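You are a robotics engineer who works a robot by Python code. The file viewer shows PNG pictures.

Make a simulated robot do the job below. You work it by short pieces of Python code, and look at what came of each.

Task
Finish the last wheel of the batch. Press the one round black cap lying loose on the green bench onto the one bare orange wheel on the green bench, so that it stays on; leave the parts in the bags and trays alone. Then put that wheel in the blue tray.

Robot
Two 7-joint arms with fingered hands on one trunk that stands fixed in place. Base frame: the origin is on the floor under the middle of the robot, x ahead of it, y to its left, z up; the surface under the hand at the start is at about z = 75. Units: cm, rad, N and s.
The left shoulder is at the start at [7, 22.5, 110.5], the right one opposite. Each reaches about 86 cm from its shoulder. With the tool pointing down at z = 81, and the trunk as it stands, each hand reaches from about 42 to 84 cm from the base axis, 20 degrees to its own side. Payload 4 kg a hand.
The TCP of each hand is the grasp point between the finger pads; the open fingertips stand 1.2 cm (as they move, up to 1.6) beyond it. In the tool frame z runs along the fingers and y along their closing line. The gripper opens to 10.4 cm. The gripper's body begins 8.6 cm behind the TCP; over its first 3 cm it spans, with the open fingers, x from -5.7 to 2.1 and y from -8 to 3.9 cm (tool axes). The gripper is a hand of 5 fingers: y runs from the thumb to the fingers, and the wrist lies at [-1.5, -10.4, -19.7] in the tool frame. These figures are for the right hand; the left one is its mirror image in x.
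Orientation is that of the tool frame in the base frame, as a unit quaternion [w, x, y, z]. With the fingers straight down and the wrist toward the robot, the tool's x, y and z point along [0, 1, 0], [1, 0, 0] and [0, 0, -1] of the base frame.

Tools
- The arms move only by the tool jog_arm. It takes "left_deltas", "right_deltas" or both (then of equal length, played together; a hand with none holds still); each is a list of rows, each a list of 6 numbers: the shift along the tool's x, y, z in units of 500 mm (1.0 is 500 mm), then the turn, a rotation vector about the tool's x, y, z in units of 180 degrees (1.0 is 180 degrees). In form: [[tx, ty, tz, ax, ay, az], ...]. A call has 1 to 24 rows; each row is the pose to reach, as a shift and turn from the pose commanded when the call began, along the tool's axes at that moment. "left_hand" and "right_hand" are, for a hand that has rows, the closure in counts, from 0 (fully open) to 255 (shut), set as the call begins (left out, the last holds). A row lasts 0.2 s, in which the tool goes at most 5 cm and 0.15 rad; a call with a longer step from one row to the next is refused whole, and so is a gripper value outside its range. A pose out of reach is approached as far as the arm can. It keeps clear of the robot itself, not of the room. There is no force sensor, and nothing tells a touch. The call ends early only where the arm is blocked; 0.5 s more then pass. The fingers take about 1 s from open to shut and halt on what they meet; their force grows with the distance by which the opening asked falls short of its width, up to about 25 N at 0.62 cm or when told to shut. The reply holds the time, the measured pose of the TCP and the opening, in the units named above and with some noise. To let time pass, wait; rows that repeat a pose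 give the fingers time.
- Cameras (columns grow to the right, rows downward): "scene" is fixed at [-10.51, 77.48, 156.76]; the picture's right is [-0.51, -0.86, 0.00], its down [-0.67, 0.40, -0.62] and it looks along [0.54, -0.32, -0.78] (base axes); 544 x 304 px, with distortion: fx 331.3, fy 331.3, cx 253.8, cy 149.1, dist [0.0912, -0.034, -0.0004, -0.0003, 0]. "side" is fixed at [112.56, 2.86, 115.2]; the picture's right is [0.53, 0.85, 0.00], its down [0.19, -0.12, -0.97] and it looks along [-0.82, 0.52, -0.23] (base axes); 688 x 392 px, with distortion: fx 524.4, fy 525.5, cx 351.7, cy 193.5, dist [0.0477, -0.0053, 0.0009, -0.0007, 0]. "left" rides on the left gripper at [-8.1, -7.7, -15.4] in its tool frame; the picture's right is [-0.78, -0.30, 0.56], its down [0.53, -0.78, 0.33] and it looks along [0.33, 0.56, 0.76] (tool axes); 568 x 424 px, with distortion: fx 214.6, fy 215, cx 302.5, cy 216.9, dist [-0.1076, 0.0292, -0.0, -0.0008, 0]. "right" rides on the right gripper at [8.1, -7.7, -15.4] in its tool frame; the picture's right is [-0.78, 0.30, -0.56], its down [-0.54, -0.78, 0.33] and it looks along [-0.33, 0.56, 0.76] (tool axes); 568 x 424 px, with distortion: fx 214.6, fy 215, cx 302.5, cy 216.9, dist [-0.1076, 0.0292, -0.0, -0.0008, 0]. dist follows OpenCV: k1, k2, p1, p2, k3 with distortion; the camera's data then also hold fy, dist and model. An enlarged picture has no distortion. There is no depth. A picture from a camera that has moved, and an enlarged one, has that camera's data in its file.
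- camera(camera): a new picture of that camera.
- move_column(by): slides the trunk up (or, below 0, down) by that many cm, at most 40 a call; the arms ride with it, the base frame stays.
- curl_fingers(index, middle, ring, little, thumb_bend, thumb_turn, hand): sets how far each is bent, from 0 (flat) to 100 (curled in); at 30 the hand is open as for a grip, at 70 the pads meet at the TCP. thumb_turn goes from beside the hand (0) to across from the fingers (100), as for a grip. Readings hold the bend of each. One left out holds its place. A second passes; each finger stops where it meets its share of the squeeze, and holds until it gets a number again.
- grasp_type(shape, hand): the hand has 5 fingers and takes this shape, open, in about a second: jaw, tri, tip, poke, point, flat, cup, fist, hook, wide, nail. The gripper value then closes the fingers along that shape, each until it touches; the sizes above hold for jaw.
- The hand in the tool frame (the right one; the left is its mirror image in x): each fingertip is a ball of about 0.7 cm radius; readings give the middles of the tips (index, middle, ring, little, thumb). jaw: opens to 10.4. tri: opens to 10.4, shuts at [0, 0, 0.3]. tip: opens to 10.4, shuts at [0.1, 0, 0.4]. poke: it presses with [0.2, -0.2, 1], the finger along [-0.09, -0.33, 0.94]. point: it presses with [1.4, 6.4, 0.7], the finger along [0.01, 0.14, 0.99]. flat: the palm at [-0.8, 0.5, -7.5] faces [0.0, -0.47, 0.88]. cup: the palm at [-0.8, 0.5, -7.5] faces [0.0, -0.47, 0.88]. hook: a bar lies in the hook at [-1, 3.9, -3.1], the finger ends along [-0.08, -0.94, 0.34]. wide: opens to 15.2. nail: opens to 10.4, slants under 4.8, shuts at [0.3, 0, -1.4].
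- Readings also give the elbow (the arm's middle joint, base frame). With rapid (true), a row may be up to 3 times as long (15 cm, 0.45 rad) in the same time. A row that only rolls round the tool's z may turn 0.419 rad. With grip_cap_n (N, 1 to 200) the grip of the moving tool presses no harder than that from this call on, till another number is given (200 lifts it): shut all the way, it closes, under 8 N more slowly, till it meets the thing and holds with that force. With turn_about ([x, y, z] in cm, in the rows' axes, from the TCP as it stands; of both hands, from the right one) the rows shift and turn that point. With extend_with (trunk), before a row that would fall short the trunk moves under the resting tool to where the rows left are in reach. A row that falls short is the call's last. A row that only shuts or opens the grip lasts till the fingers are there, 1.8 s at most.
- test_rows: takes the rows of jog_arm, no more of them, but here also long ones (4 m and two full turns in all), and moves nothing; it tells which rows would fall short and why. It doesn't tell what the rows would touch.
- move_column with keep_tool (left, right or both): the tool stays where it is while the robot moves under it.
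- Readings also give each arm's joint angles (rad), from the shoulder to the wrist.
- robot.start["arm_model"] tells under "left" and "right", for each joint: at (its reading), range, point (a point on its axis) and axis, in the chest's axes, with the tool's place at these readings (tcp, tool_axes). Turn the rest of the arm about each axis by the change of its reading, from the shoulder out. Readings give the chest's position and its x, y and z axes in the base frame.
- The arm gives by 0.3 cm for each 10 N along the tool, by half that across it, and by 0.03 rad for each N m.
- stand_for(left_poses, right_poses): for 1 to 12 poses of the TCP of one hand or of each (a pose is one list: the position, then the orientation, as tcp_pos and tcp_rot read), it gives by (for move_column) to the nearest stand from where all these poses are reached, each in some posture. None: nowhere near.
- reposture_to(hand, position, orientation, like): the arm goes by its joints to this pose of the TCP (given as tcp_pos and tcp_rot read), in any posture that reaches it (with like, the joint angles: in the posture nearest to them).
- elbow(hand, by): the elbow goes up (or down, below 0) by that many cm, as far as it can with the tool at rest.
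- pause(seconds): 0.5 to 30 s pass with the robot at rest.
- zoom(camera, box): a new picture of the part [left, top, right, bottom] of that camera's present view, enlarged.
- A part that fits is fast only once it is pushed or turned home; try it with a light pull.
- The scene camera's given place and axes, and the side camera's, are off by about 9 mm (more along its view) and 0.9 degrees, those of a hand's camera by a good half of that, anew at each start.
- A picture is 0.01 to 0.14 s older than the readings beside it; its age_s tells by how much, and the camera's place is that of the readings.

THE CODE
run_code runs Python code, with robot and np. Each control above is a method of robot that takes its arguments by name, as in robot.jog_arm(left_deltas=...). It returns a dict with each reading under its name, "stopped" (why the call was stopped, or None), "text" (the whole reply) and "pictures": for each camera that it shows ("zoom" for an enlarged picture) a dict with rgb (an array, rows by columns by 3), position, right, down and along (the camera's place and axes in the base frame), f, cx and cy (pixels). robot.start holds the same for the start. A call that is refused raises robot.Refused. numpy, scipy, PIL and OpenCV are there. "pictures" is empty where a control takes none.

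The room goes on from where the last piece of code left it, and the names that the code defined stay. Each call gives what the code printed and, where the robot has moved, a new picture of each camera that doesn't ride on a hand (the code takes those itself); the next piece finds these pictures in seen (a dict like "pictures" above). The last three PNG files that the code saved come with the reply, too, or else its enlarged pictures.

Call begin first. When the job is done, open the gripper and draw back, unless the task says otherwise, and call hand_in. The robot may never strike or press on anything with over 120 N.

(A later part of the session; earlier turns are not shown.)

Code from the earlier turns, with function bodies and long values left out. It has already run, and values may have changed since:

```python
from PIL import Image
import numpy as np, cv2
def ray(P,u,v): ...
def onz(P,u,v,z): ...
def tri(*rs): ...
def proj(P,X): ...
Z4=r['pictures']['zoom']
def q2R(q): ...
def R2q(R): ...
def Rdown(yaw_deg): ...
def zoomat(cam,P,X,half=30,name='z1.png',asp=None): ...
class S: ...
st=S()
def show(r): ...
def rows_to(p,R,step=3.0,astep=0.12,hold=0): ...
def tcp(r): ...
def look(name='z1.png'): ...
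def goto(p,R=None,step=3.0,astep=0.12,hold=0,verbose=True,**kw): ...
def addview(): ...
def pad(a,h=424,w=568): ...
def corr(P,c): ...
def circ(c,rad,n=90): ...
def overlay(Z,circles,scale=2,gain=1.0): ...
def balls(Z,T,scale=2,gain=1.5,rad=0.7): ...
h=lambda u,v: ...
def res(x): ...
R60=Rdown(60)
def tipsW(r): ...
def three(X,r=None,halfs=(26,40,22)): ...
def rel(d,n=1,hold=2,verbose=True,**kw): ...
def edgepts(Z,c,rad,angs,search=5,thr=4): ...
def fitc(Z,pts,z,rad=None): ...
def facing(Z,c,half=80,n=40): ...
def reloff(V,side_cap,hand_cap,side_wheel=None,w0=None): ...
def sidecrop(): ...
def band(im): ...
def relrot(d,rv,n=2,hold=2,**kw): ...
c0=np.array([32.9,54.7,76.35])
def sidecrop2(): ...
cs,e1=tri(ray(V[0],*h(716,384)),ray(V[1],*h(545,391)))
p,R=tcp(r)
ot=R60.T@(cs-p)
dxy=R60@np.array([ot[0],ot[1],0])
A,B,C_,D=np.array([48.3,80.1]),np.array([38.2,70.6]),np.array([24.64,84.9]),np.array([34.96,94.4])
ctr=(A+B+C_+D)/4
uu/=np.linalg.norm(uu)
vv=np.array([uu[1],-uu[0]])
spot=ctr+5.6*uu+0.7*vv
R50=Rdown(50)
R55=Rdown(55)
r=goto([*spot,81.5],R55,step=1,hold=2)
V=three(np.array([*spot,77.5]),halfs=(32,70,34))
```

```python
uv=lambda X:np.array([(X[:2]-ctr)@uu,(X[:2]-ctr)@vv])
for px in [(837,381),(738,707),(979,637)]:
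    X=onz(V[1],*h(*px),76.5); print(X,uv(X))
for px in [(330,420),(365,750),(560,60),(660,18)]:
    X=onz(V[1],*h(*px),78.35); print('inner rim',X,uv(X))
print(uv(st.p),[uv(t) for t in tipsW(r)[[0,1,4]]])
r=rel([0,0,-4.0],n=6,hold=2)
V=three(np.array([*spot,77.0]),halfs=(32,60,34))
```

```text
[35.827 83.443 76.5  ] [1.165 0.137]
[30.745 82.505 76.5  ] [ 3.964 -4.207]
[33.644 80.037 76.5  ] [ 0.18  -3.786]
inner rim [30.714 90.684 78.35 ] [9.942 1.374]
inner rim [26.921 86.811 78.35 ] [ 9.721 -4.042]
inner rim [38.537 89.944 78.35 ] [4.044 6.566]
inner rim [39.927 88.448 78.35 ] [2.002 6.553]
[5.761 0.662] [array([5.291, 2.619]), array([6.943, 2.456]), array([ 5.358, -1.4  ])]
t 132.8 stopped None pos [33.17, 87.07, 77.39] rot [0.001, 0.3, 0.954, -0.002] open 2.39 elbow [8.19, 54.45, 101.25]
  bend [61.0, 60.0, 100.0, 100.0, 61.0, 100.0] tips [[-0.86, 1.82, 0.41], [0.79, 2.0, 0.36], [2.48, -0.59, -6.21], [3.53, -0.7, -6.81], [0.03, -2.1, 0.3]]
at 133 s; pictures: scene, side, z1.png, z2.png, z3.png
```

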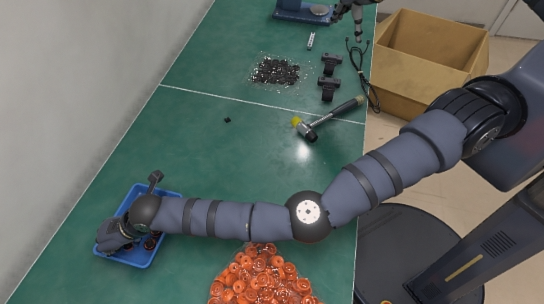

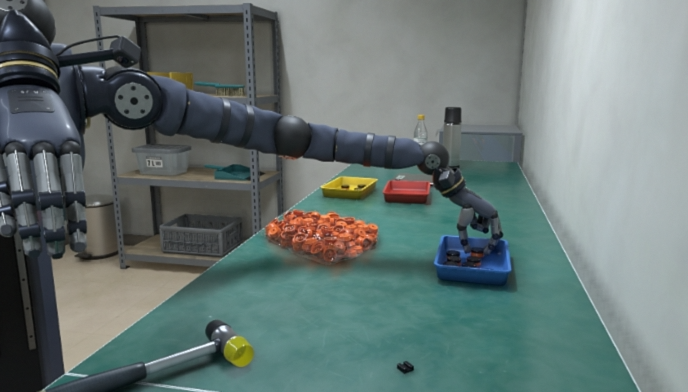

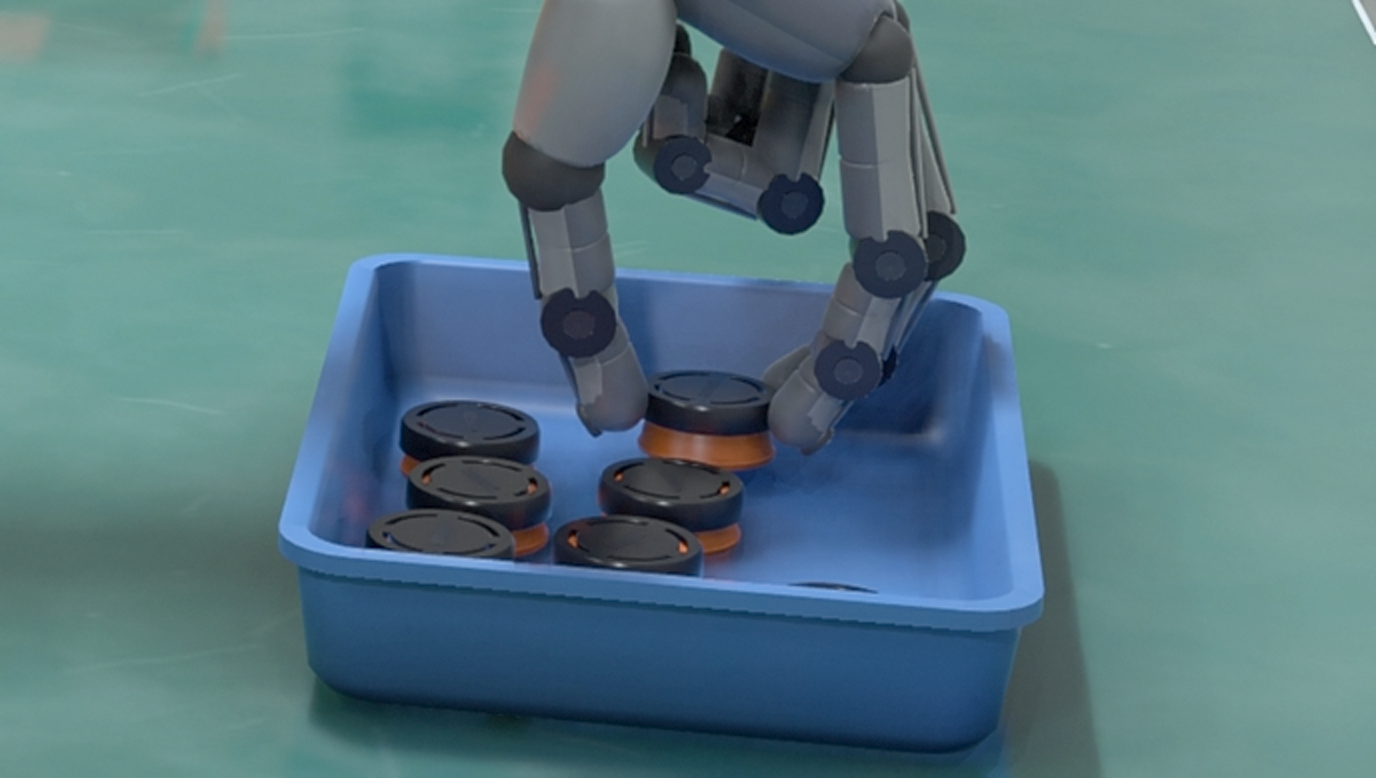

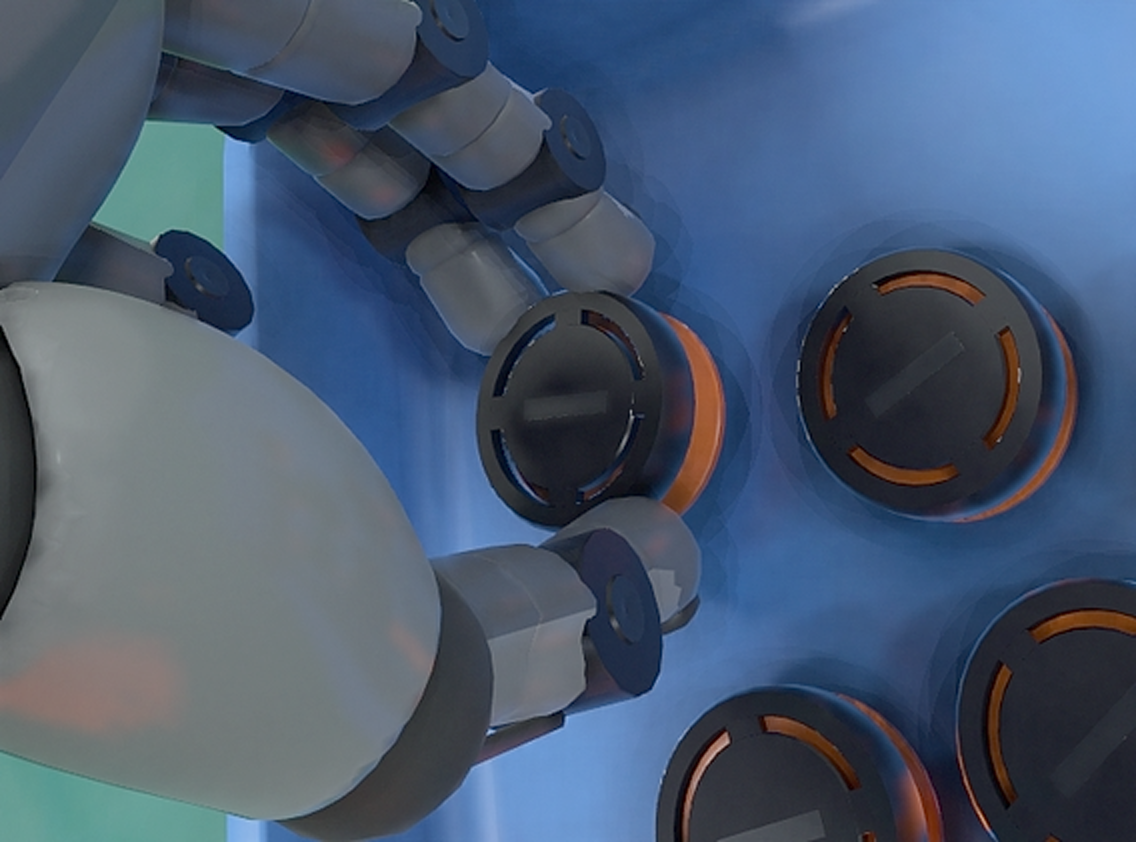

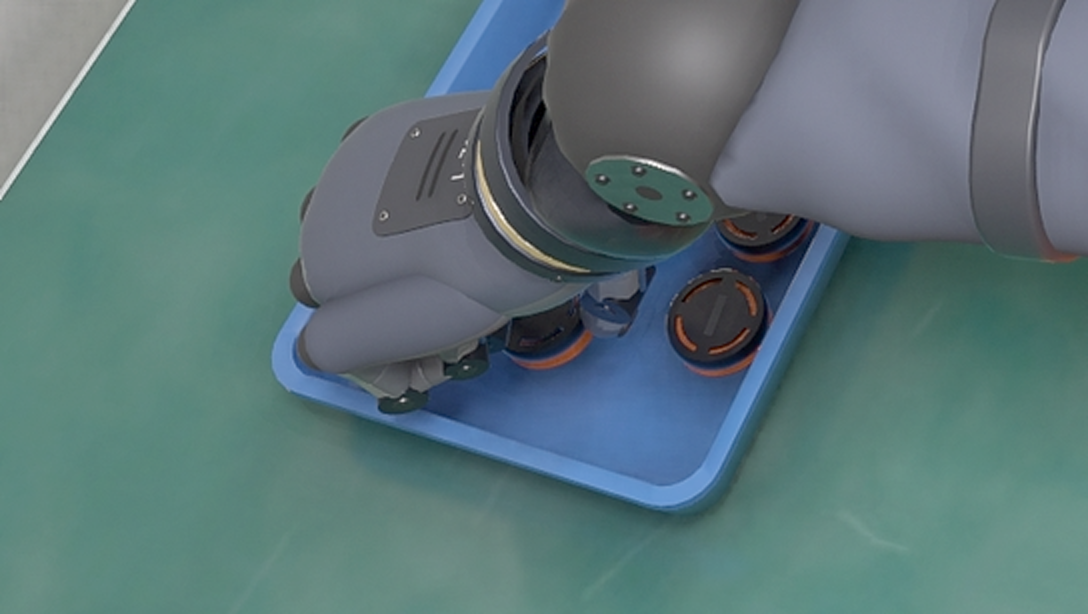

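```python
r=rel([0.2*vv[0],0.2*vv[1],-0.65],n=4,hold=3)
Va=three(np.array([*spot,77.0]),halfs=(32,60,34)); Image.open('z1.png').save('a.png')
r=rel([0,0,0],hold=5,left_hand=166)
V=three(np.array([*spot,77.0]),halfs=(32,60,34)); Image.open('a.png').save('z3.png')
```

```text
t 134.3 stopped None pos [33.27, 87.17, 76.93] rot [0.001, 0.3, 0.954, -0.001] open 2.36 elbow [8.63, 54.25, 101.11]
  bend [61.0, 61.0, 100.0, 100.0, 61.0, 100.0] tips [[-0.86, 1.82, 0.41], [0.79, 2.0, 0.36], [2.48, -0.59, -6.21], [3.68, -0.72, -6.73], [0.03, -2.1, 0.3]]
t 136.5 stopped None pos [33.27, 87.17, 76.91] rot [0.001, 0.3, 0.954, -0.001] open 3.71 elbow [9.0, 54.03, 101.06]
  bend [56.0, 56.0, 95.0, 96.0, 54.0, 100.0] tips [[-0.87, 2.42, 0.35], [0.81, 2.4, 0.34], [2.45, -0.7, -5.48], [3.58, -0.84, -6.22], [-0.06, -2.7, 0.19]]
at 137 s; pictures: scene, side, z1.png, z2.png, z3.png
```

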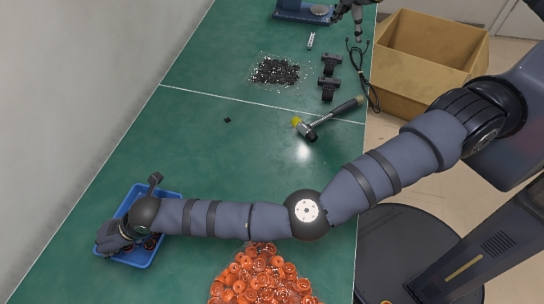

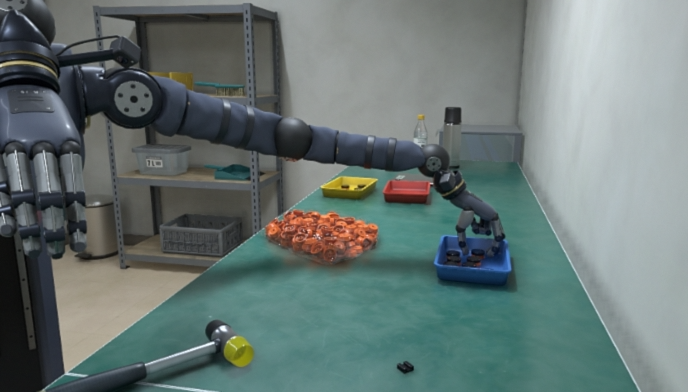

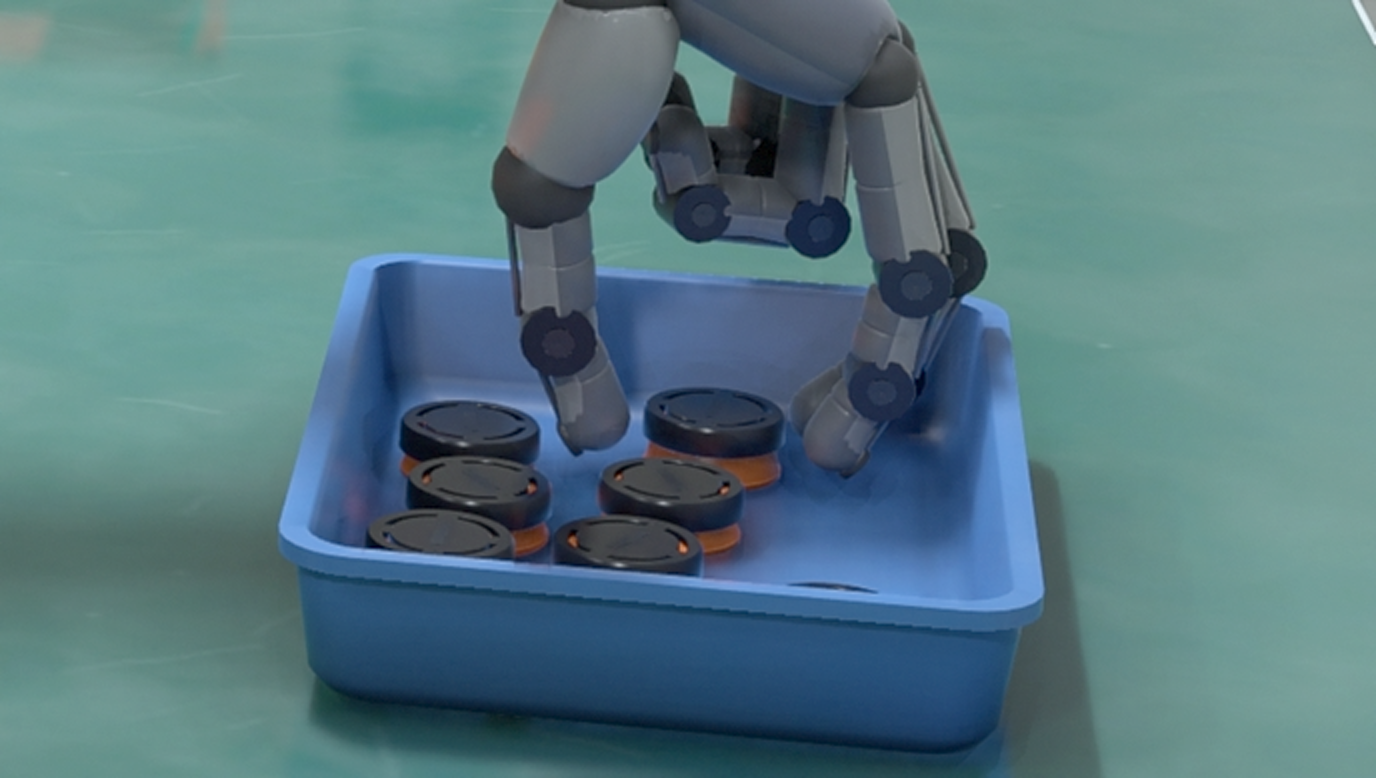

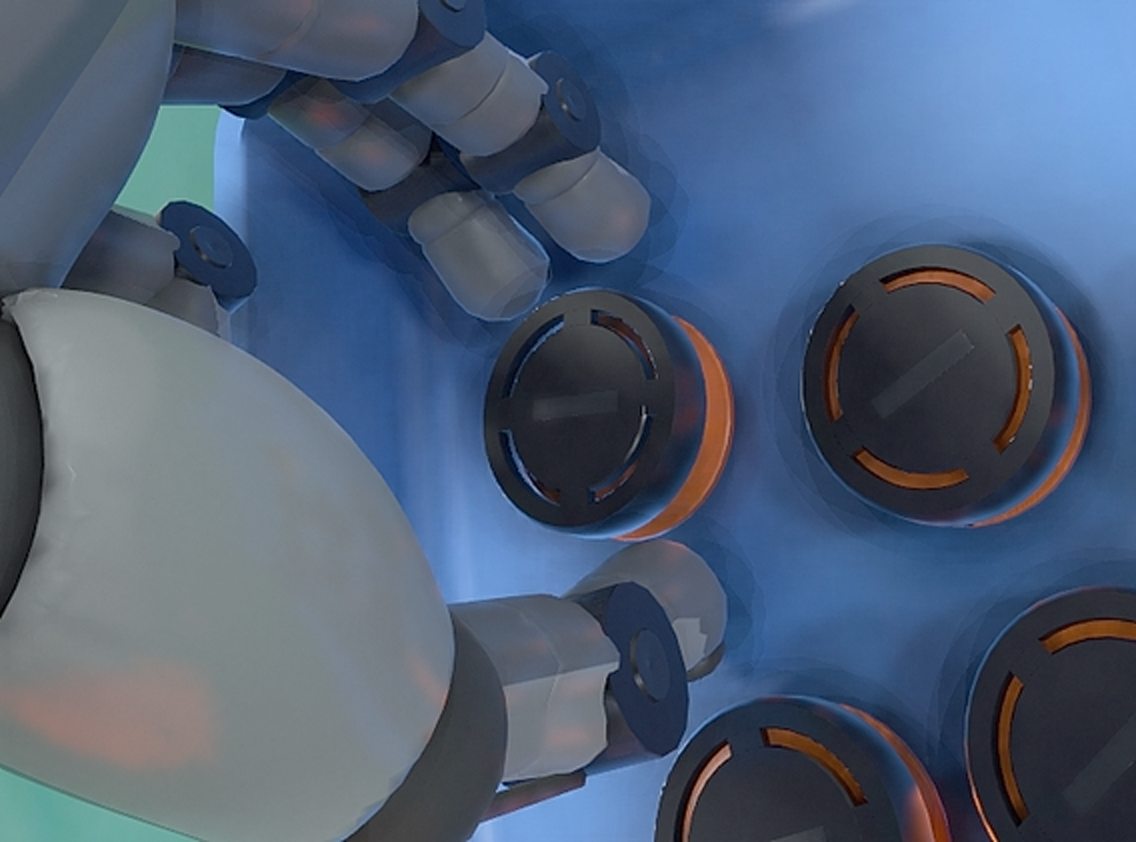

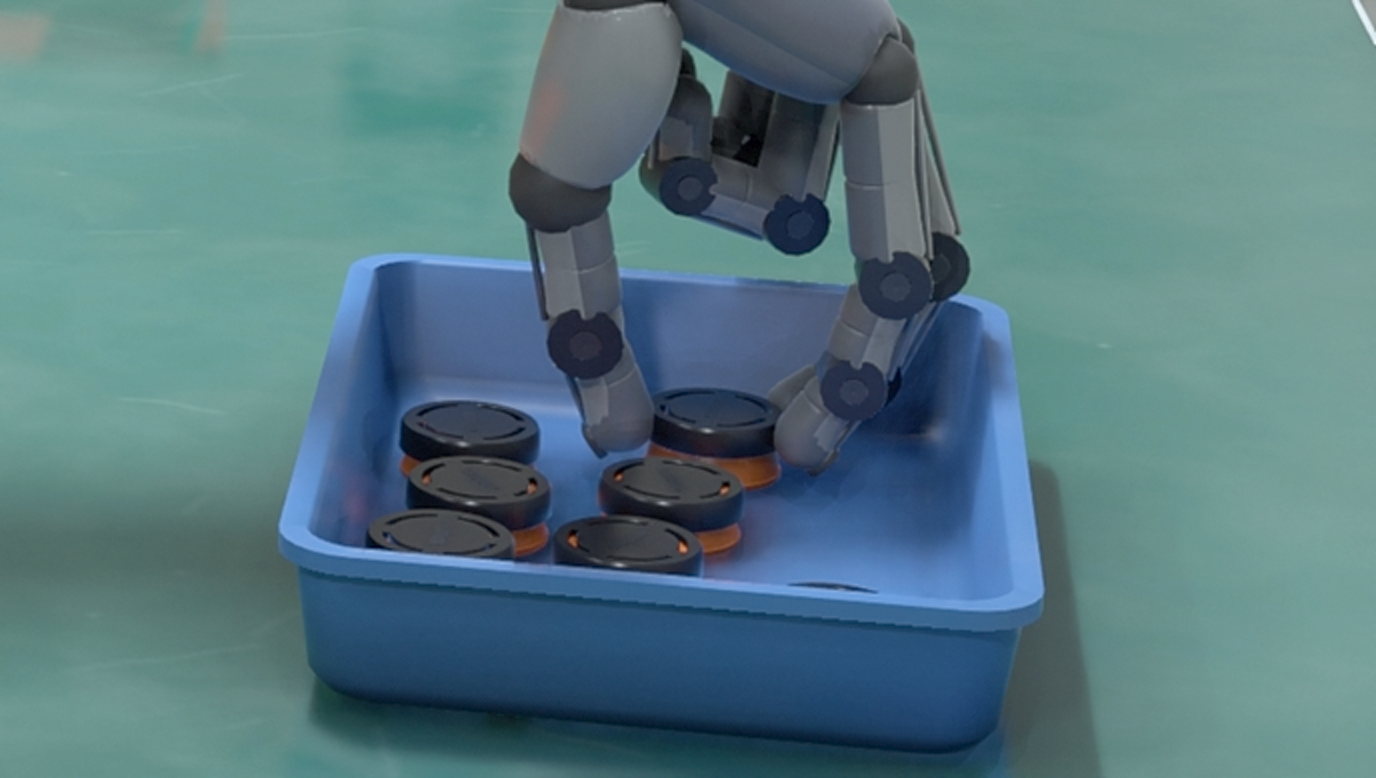

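```python
r=rel([0,0,3],n=4,hold=0)
r=rel([0,0,11],n=5,hold=0)
r=goto([34,50,101],Rdown(40),step=3,hold=1,left_hand=0,grip_cap_n=200)
r=robot.pause(seconds=2)
a=robot.zoom(camera='scene',box=[85,170,205,275])['pictures']['zoom']
Image.fromarray(np.hstack([Z4['rgb'],a['rgb']])).save('z1.png')
b=robot.zoom(camera='side',box=[420,225,530,295])['pictures']['zoom']; Image.fromarray(b['rgb']).save('z2.png')
```

```text
t 138.4 stopped None pos [33.16, 87.37, 80.11] rot [0.001, 0.3, 0.954, -0.001] open 3.71 elbow [7.73, 54.76, 103.06]
  bend [56.0, 56.0, 95.0, 96.0, 54.0, 100.0] tips [[-0.87, 2.42, 0.35], [0.81, 2.4, 0.34], [2.45, -0.7, -5.48], [3.58, -0.84, -6.22], [-0.06, -2.7, 0.19]]
t 140.0 stopped None pos [33.31, 87.38, 91.18] rot [0.001, 0.3, 0.954, -0.002] open 3.71 elbow [7.49, 55.23, 106.64]
  bend [56.0, 56.0, 95.0, 96.0, 54.0, 100.0] tips [[-0.87, 2.42, 0.35], [0.81, 2.4, 0.34], [2.45, -0.7, -5.48], [3.58, -0.84, -6.22], [-0.06, -2.7, 0.19]]
t 143.3 stopped None pos [33.98, 50.1, 100.66] rot [0.001, 0.422, 0.907, 0.0] open 9.82 elbow [2.92, 53.83, 101.28]
  bend [31.0, 30.0, 95.0, 96.0, 33.0, 97.0] tips [[-0.87, 5.72, 0.34], [0.79, 5.96, 0.4], [2.45, -0.7, -5.48], [3.58, -0.84, -6.22], [-0.02, -5.86, 0.18]]
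at 145 s; pictures: scene, side, z1.png, z2.png
```

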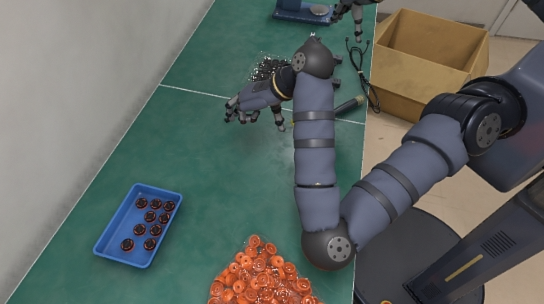

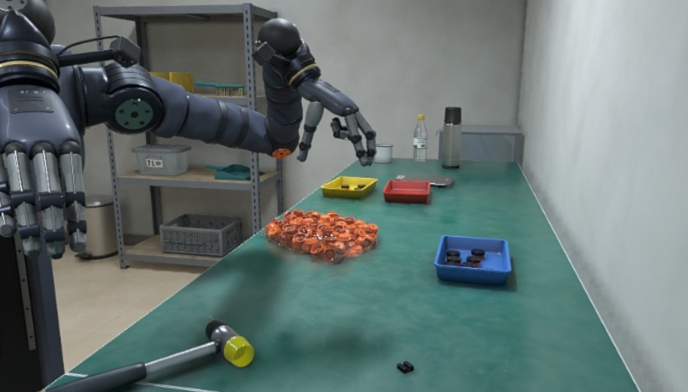

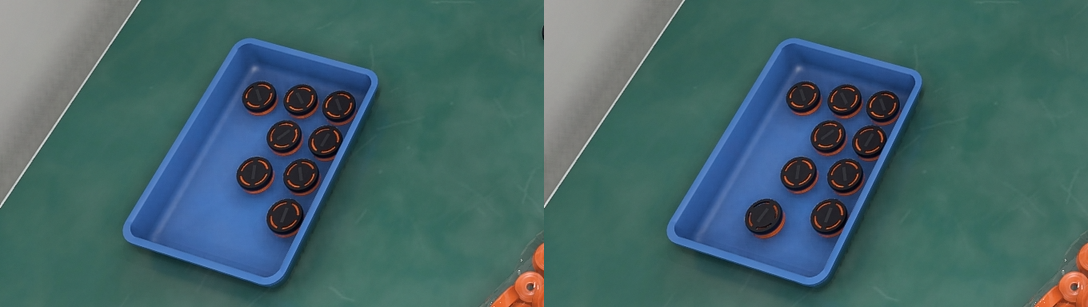

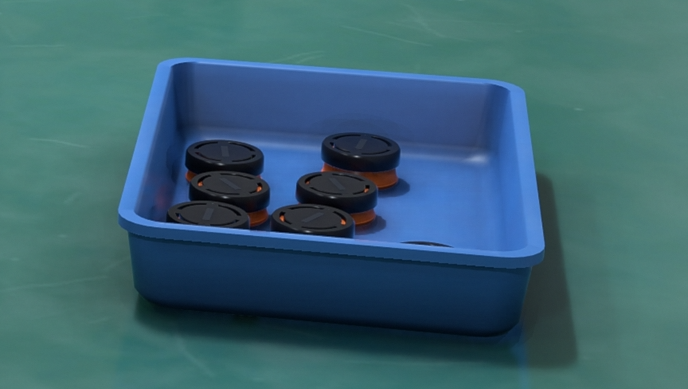

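Request:
hand_in()

```text
Handed in.
```

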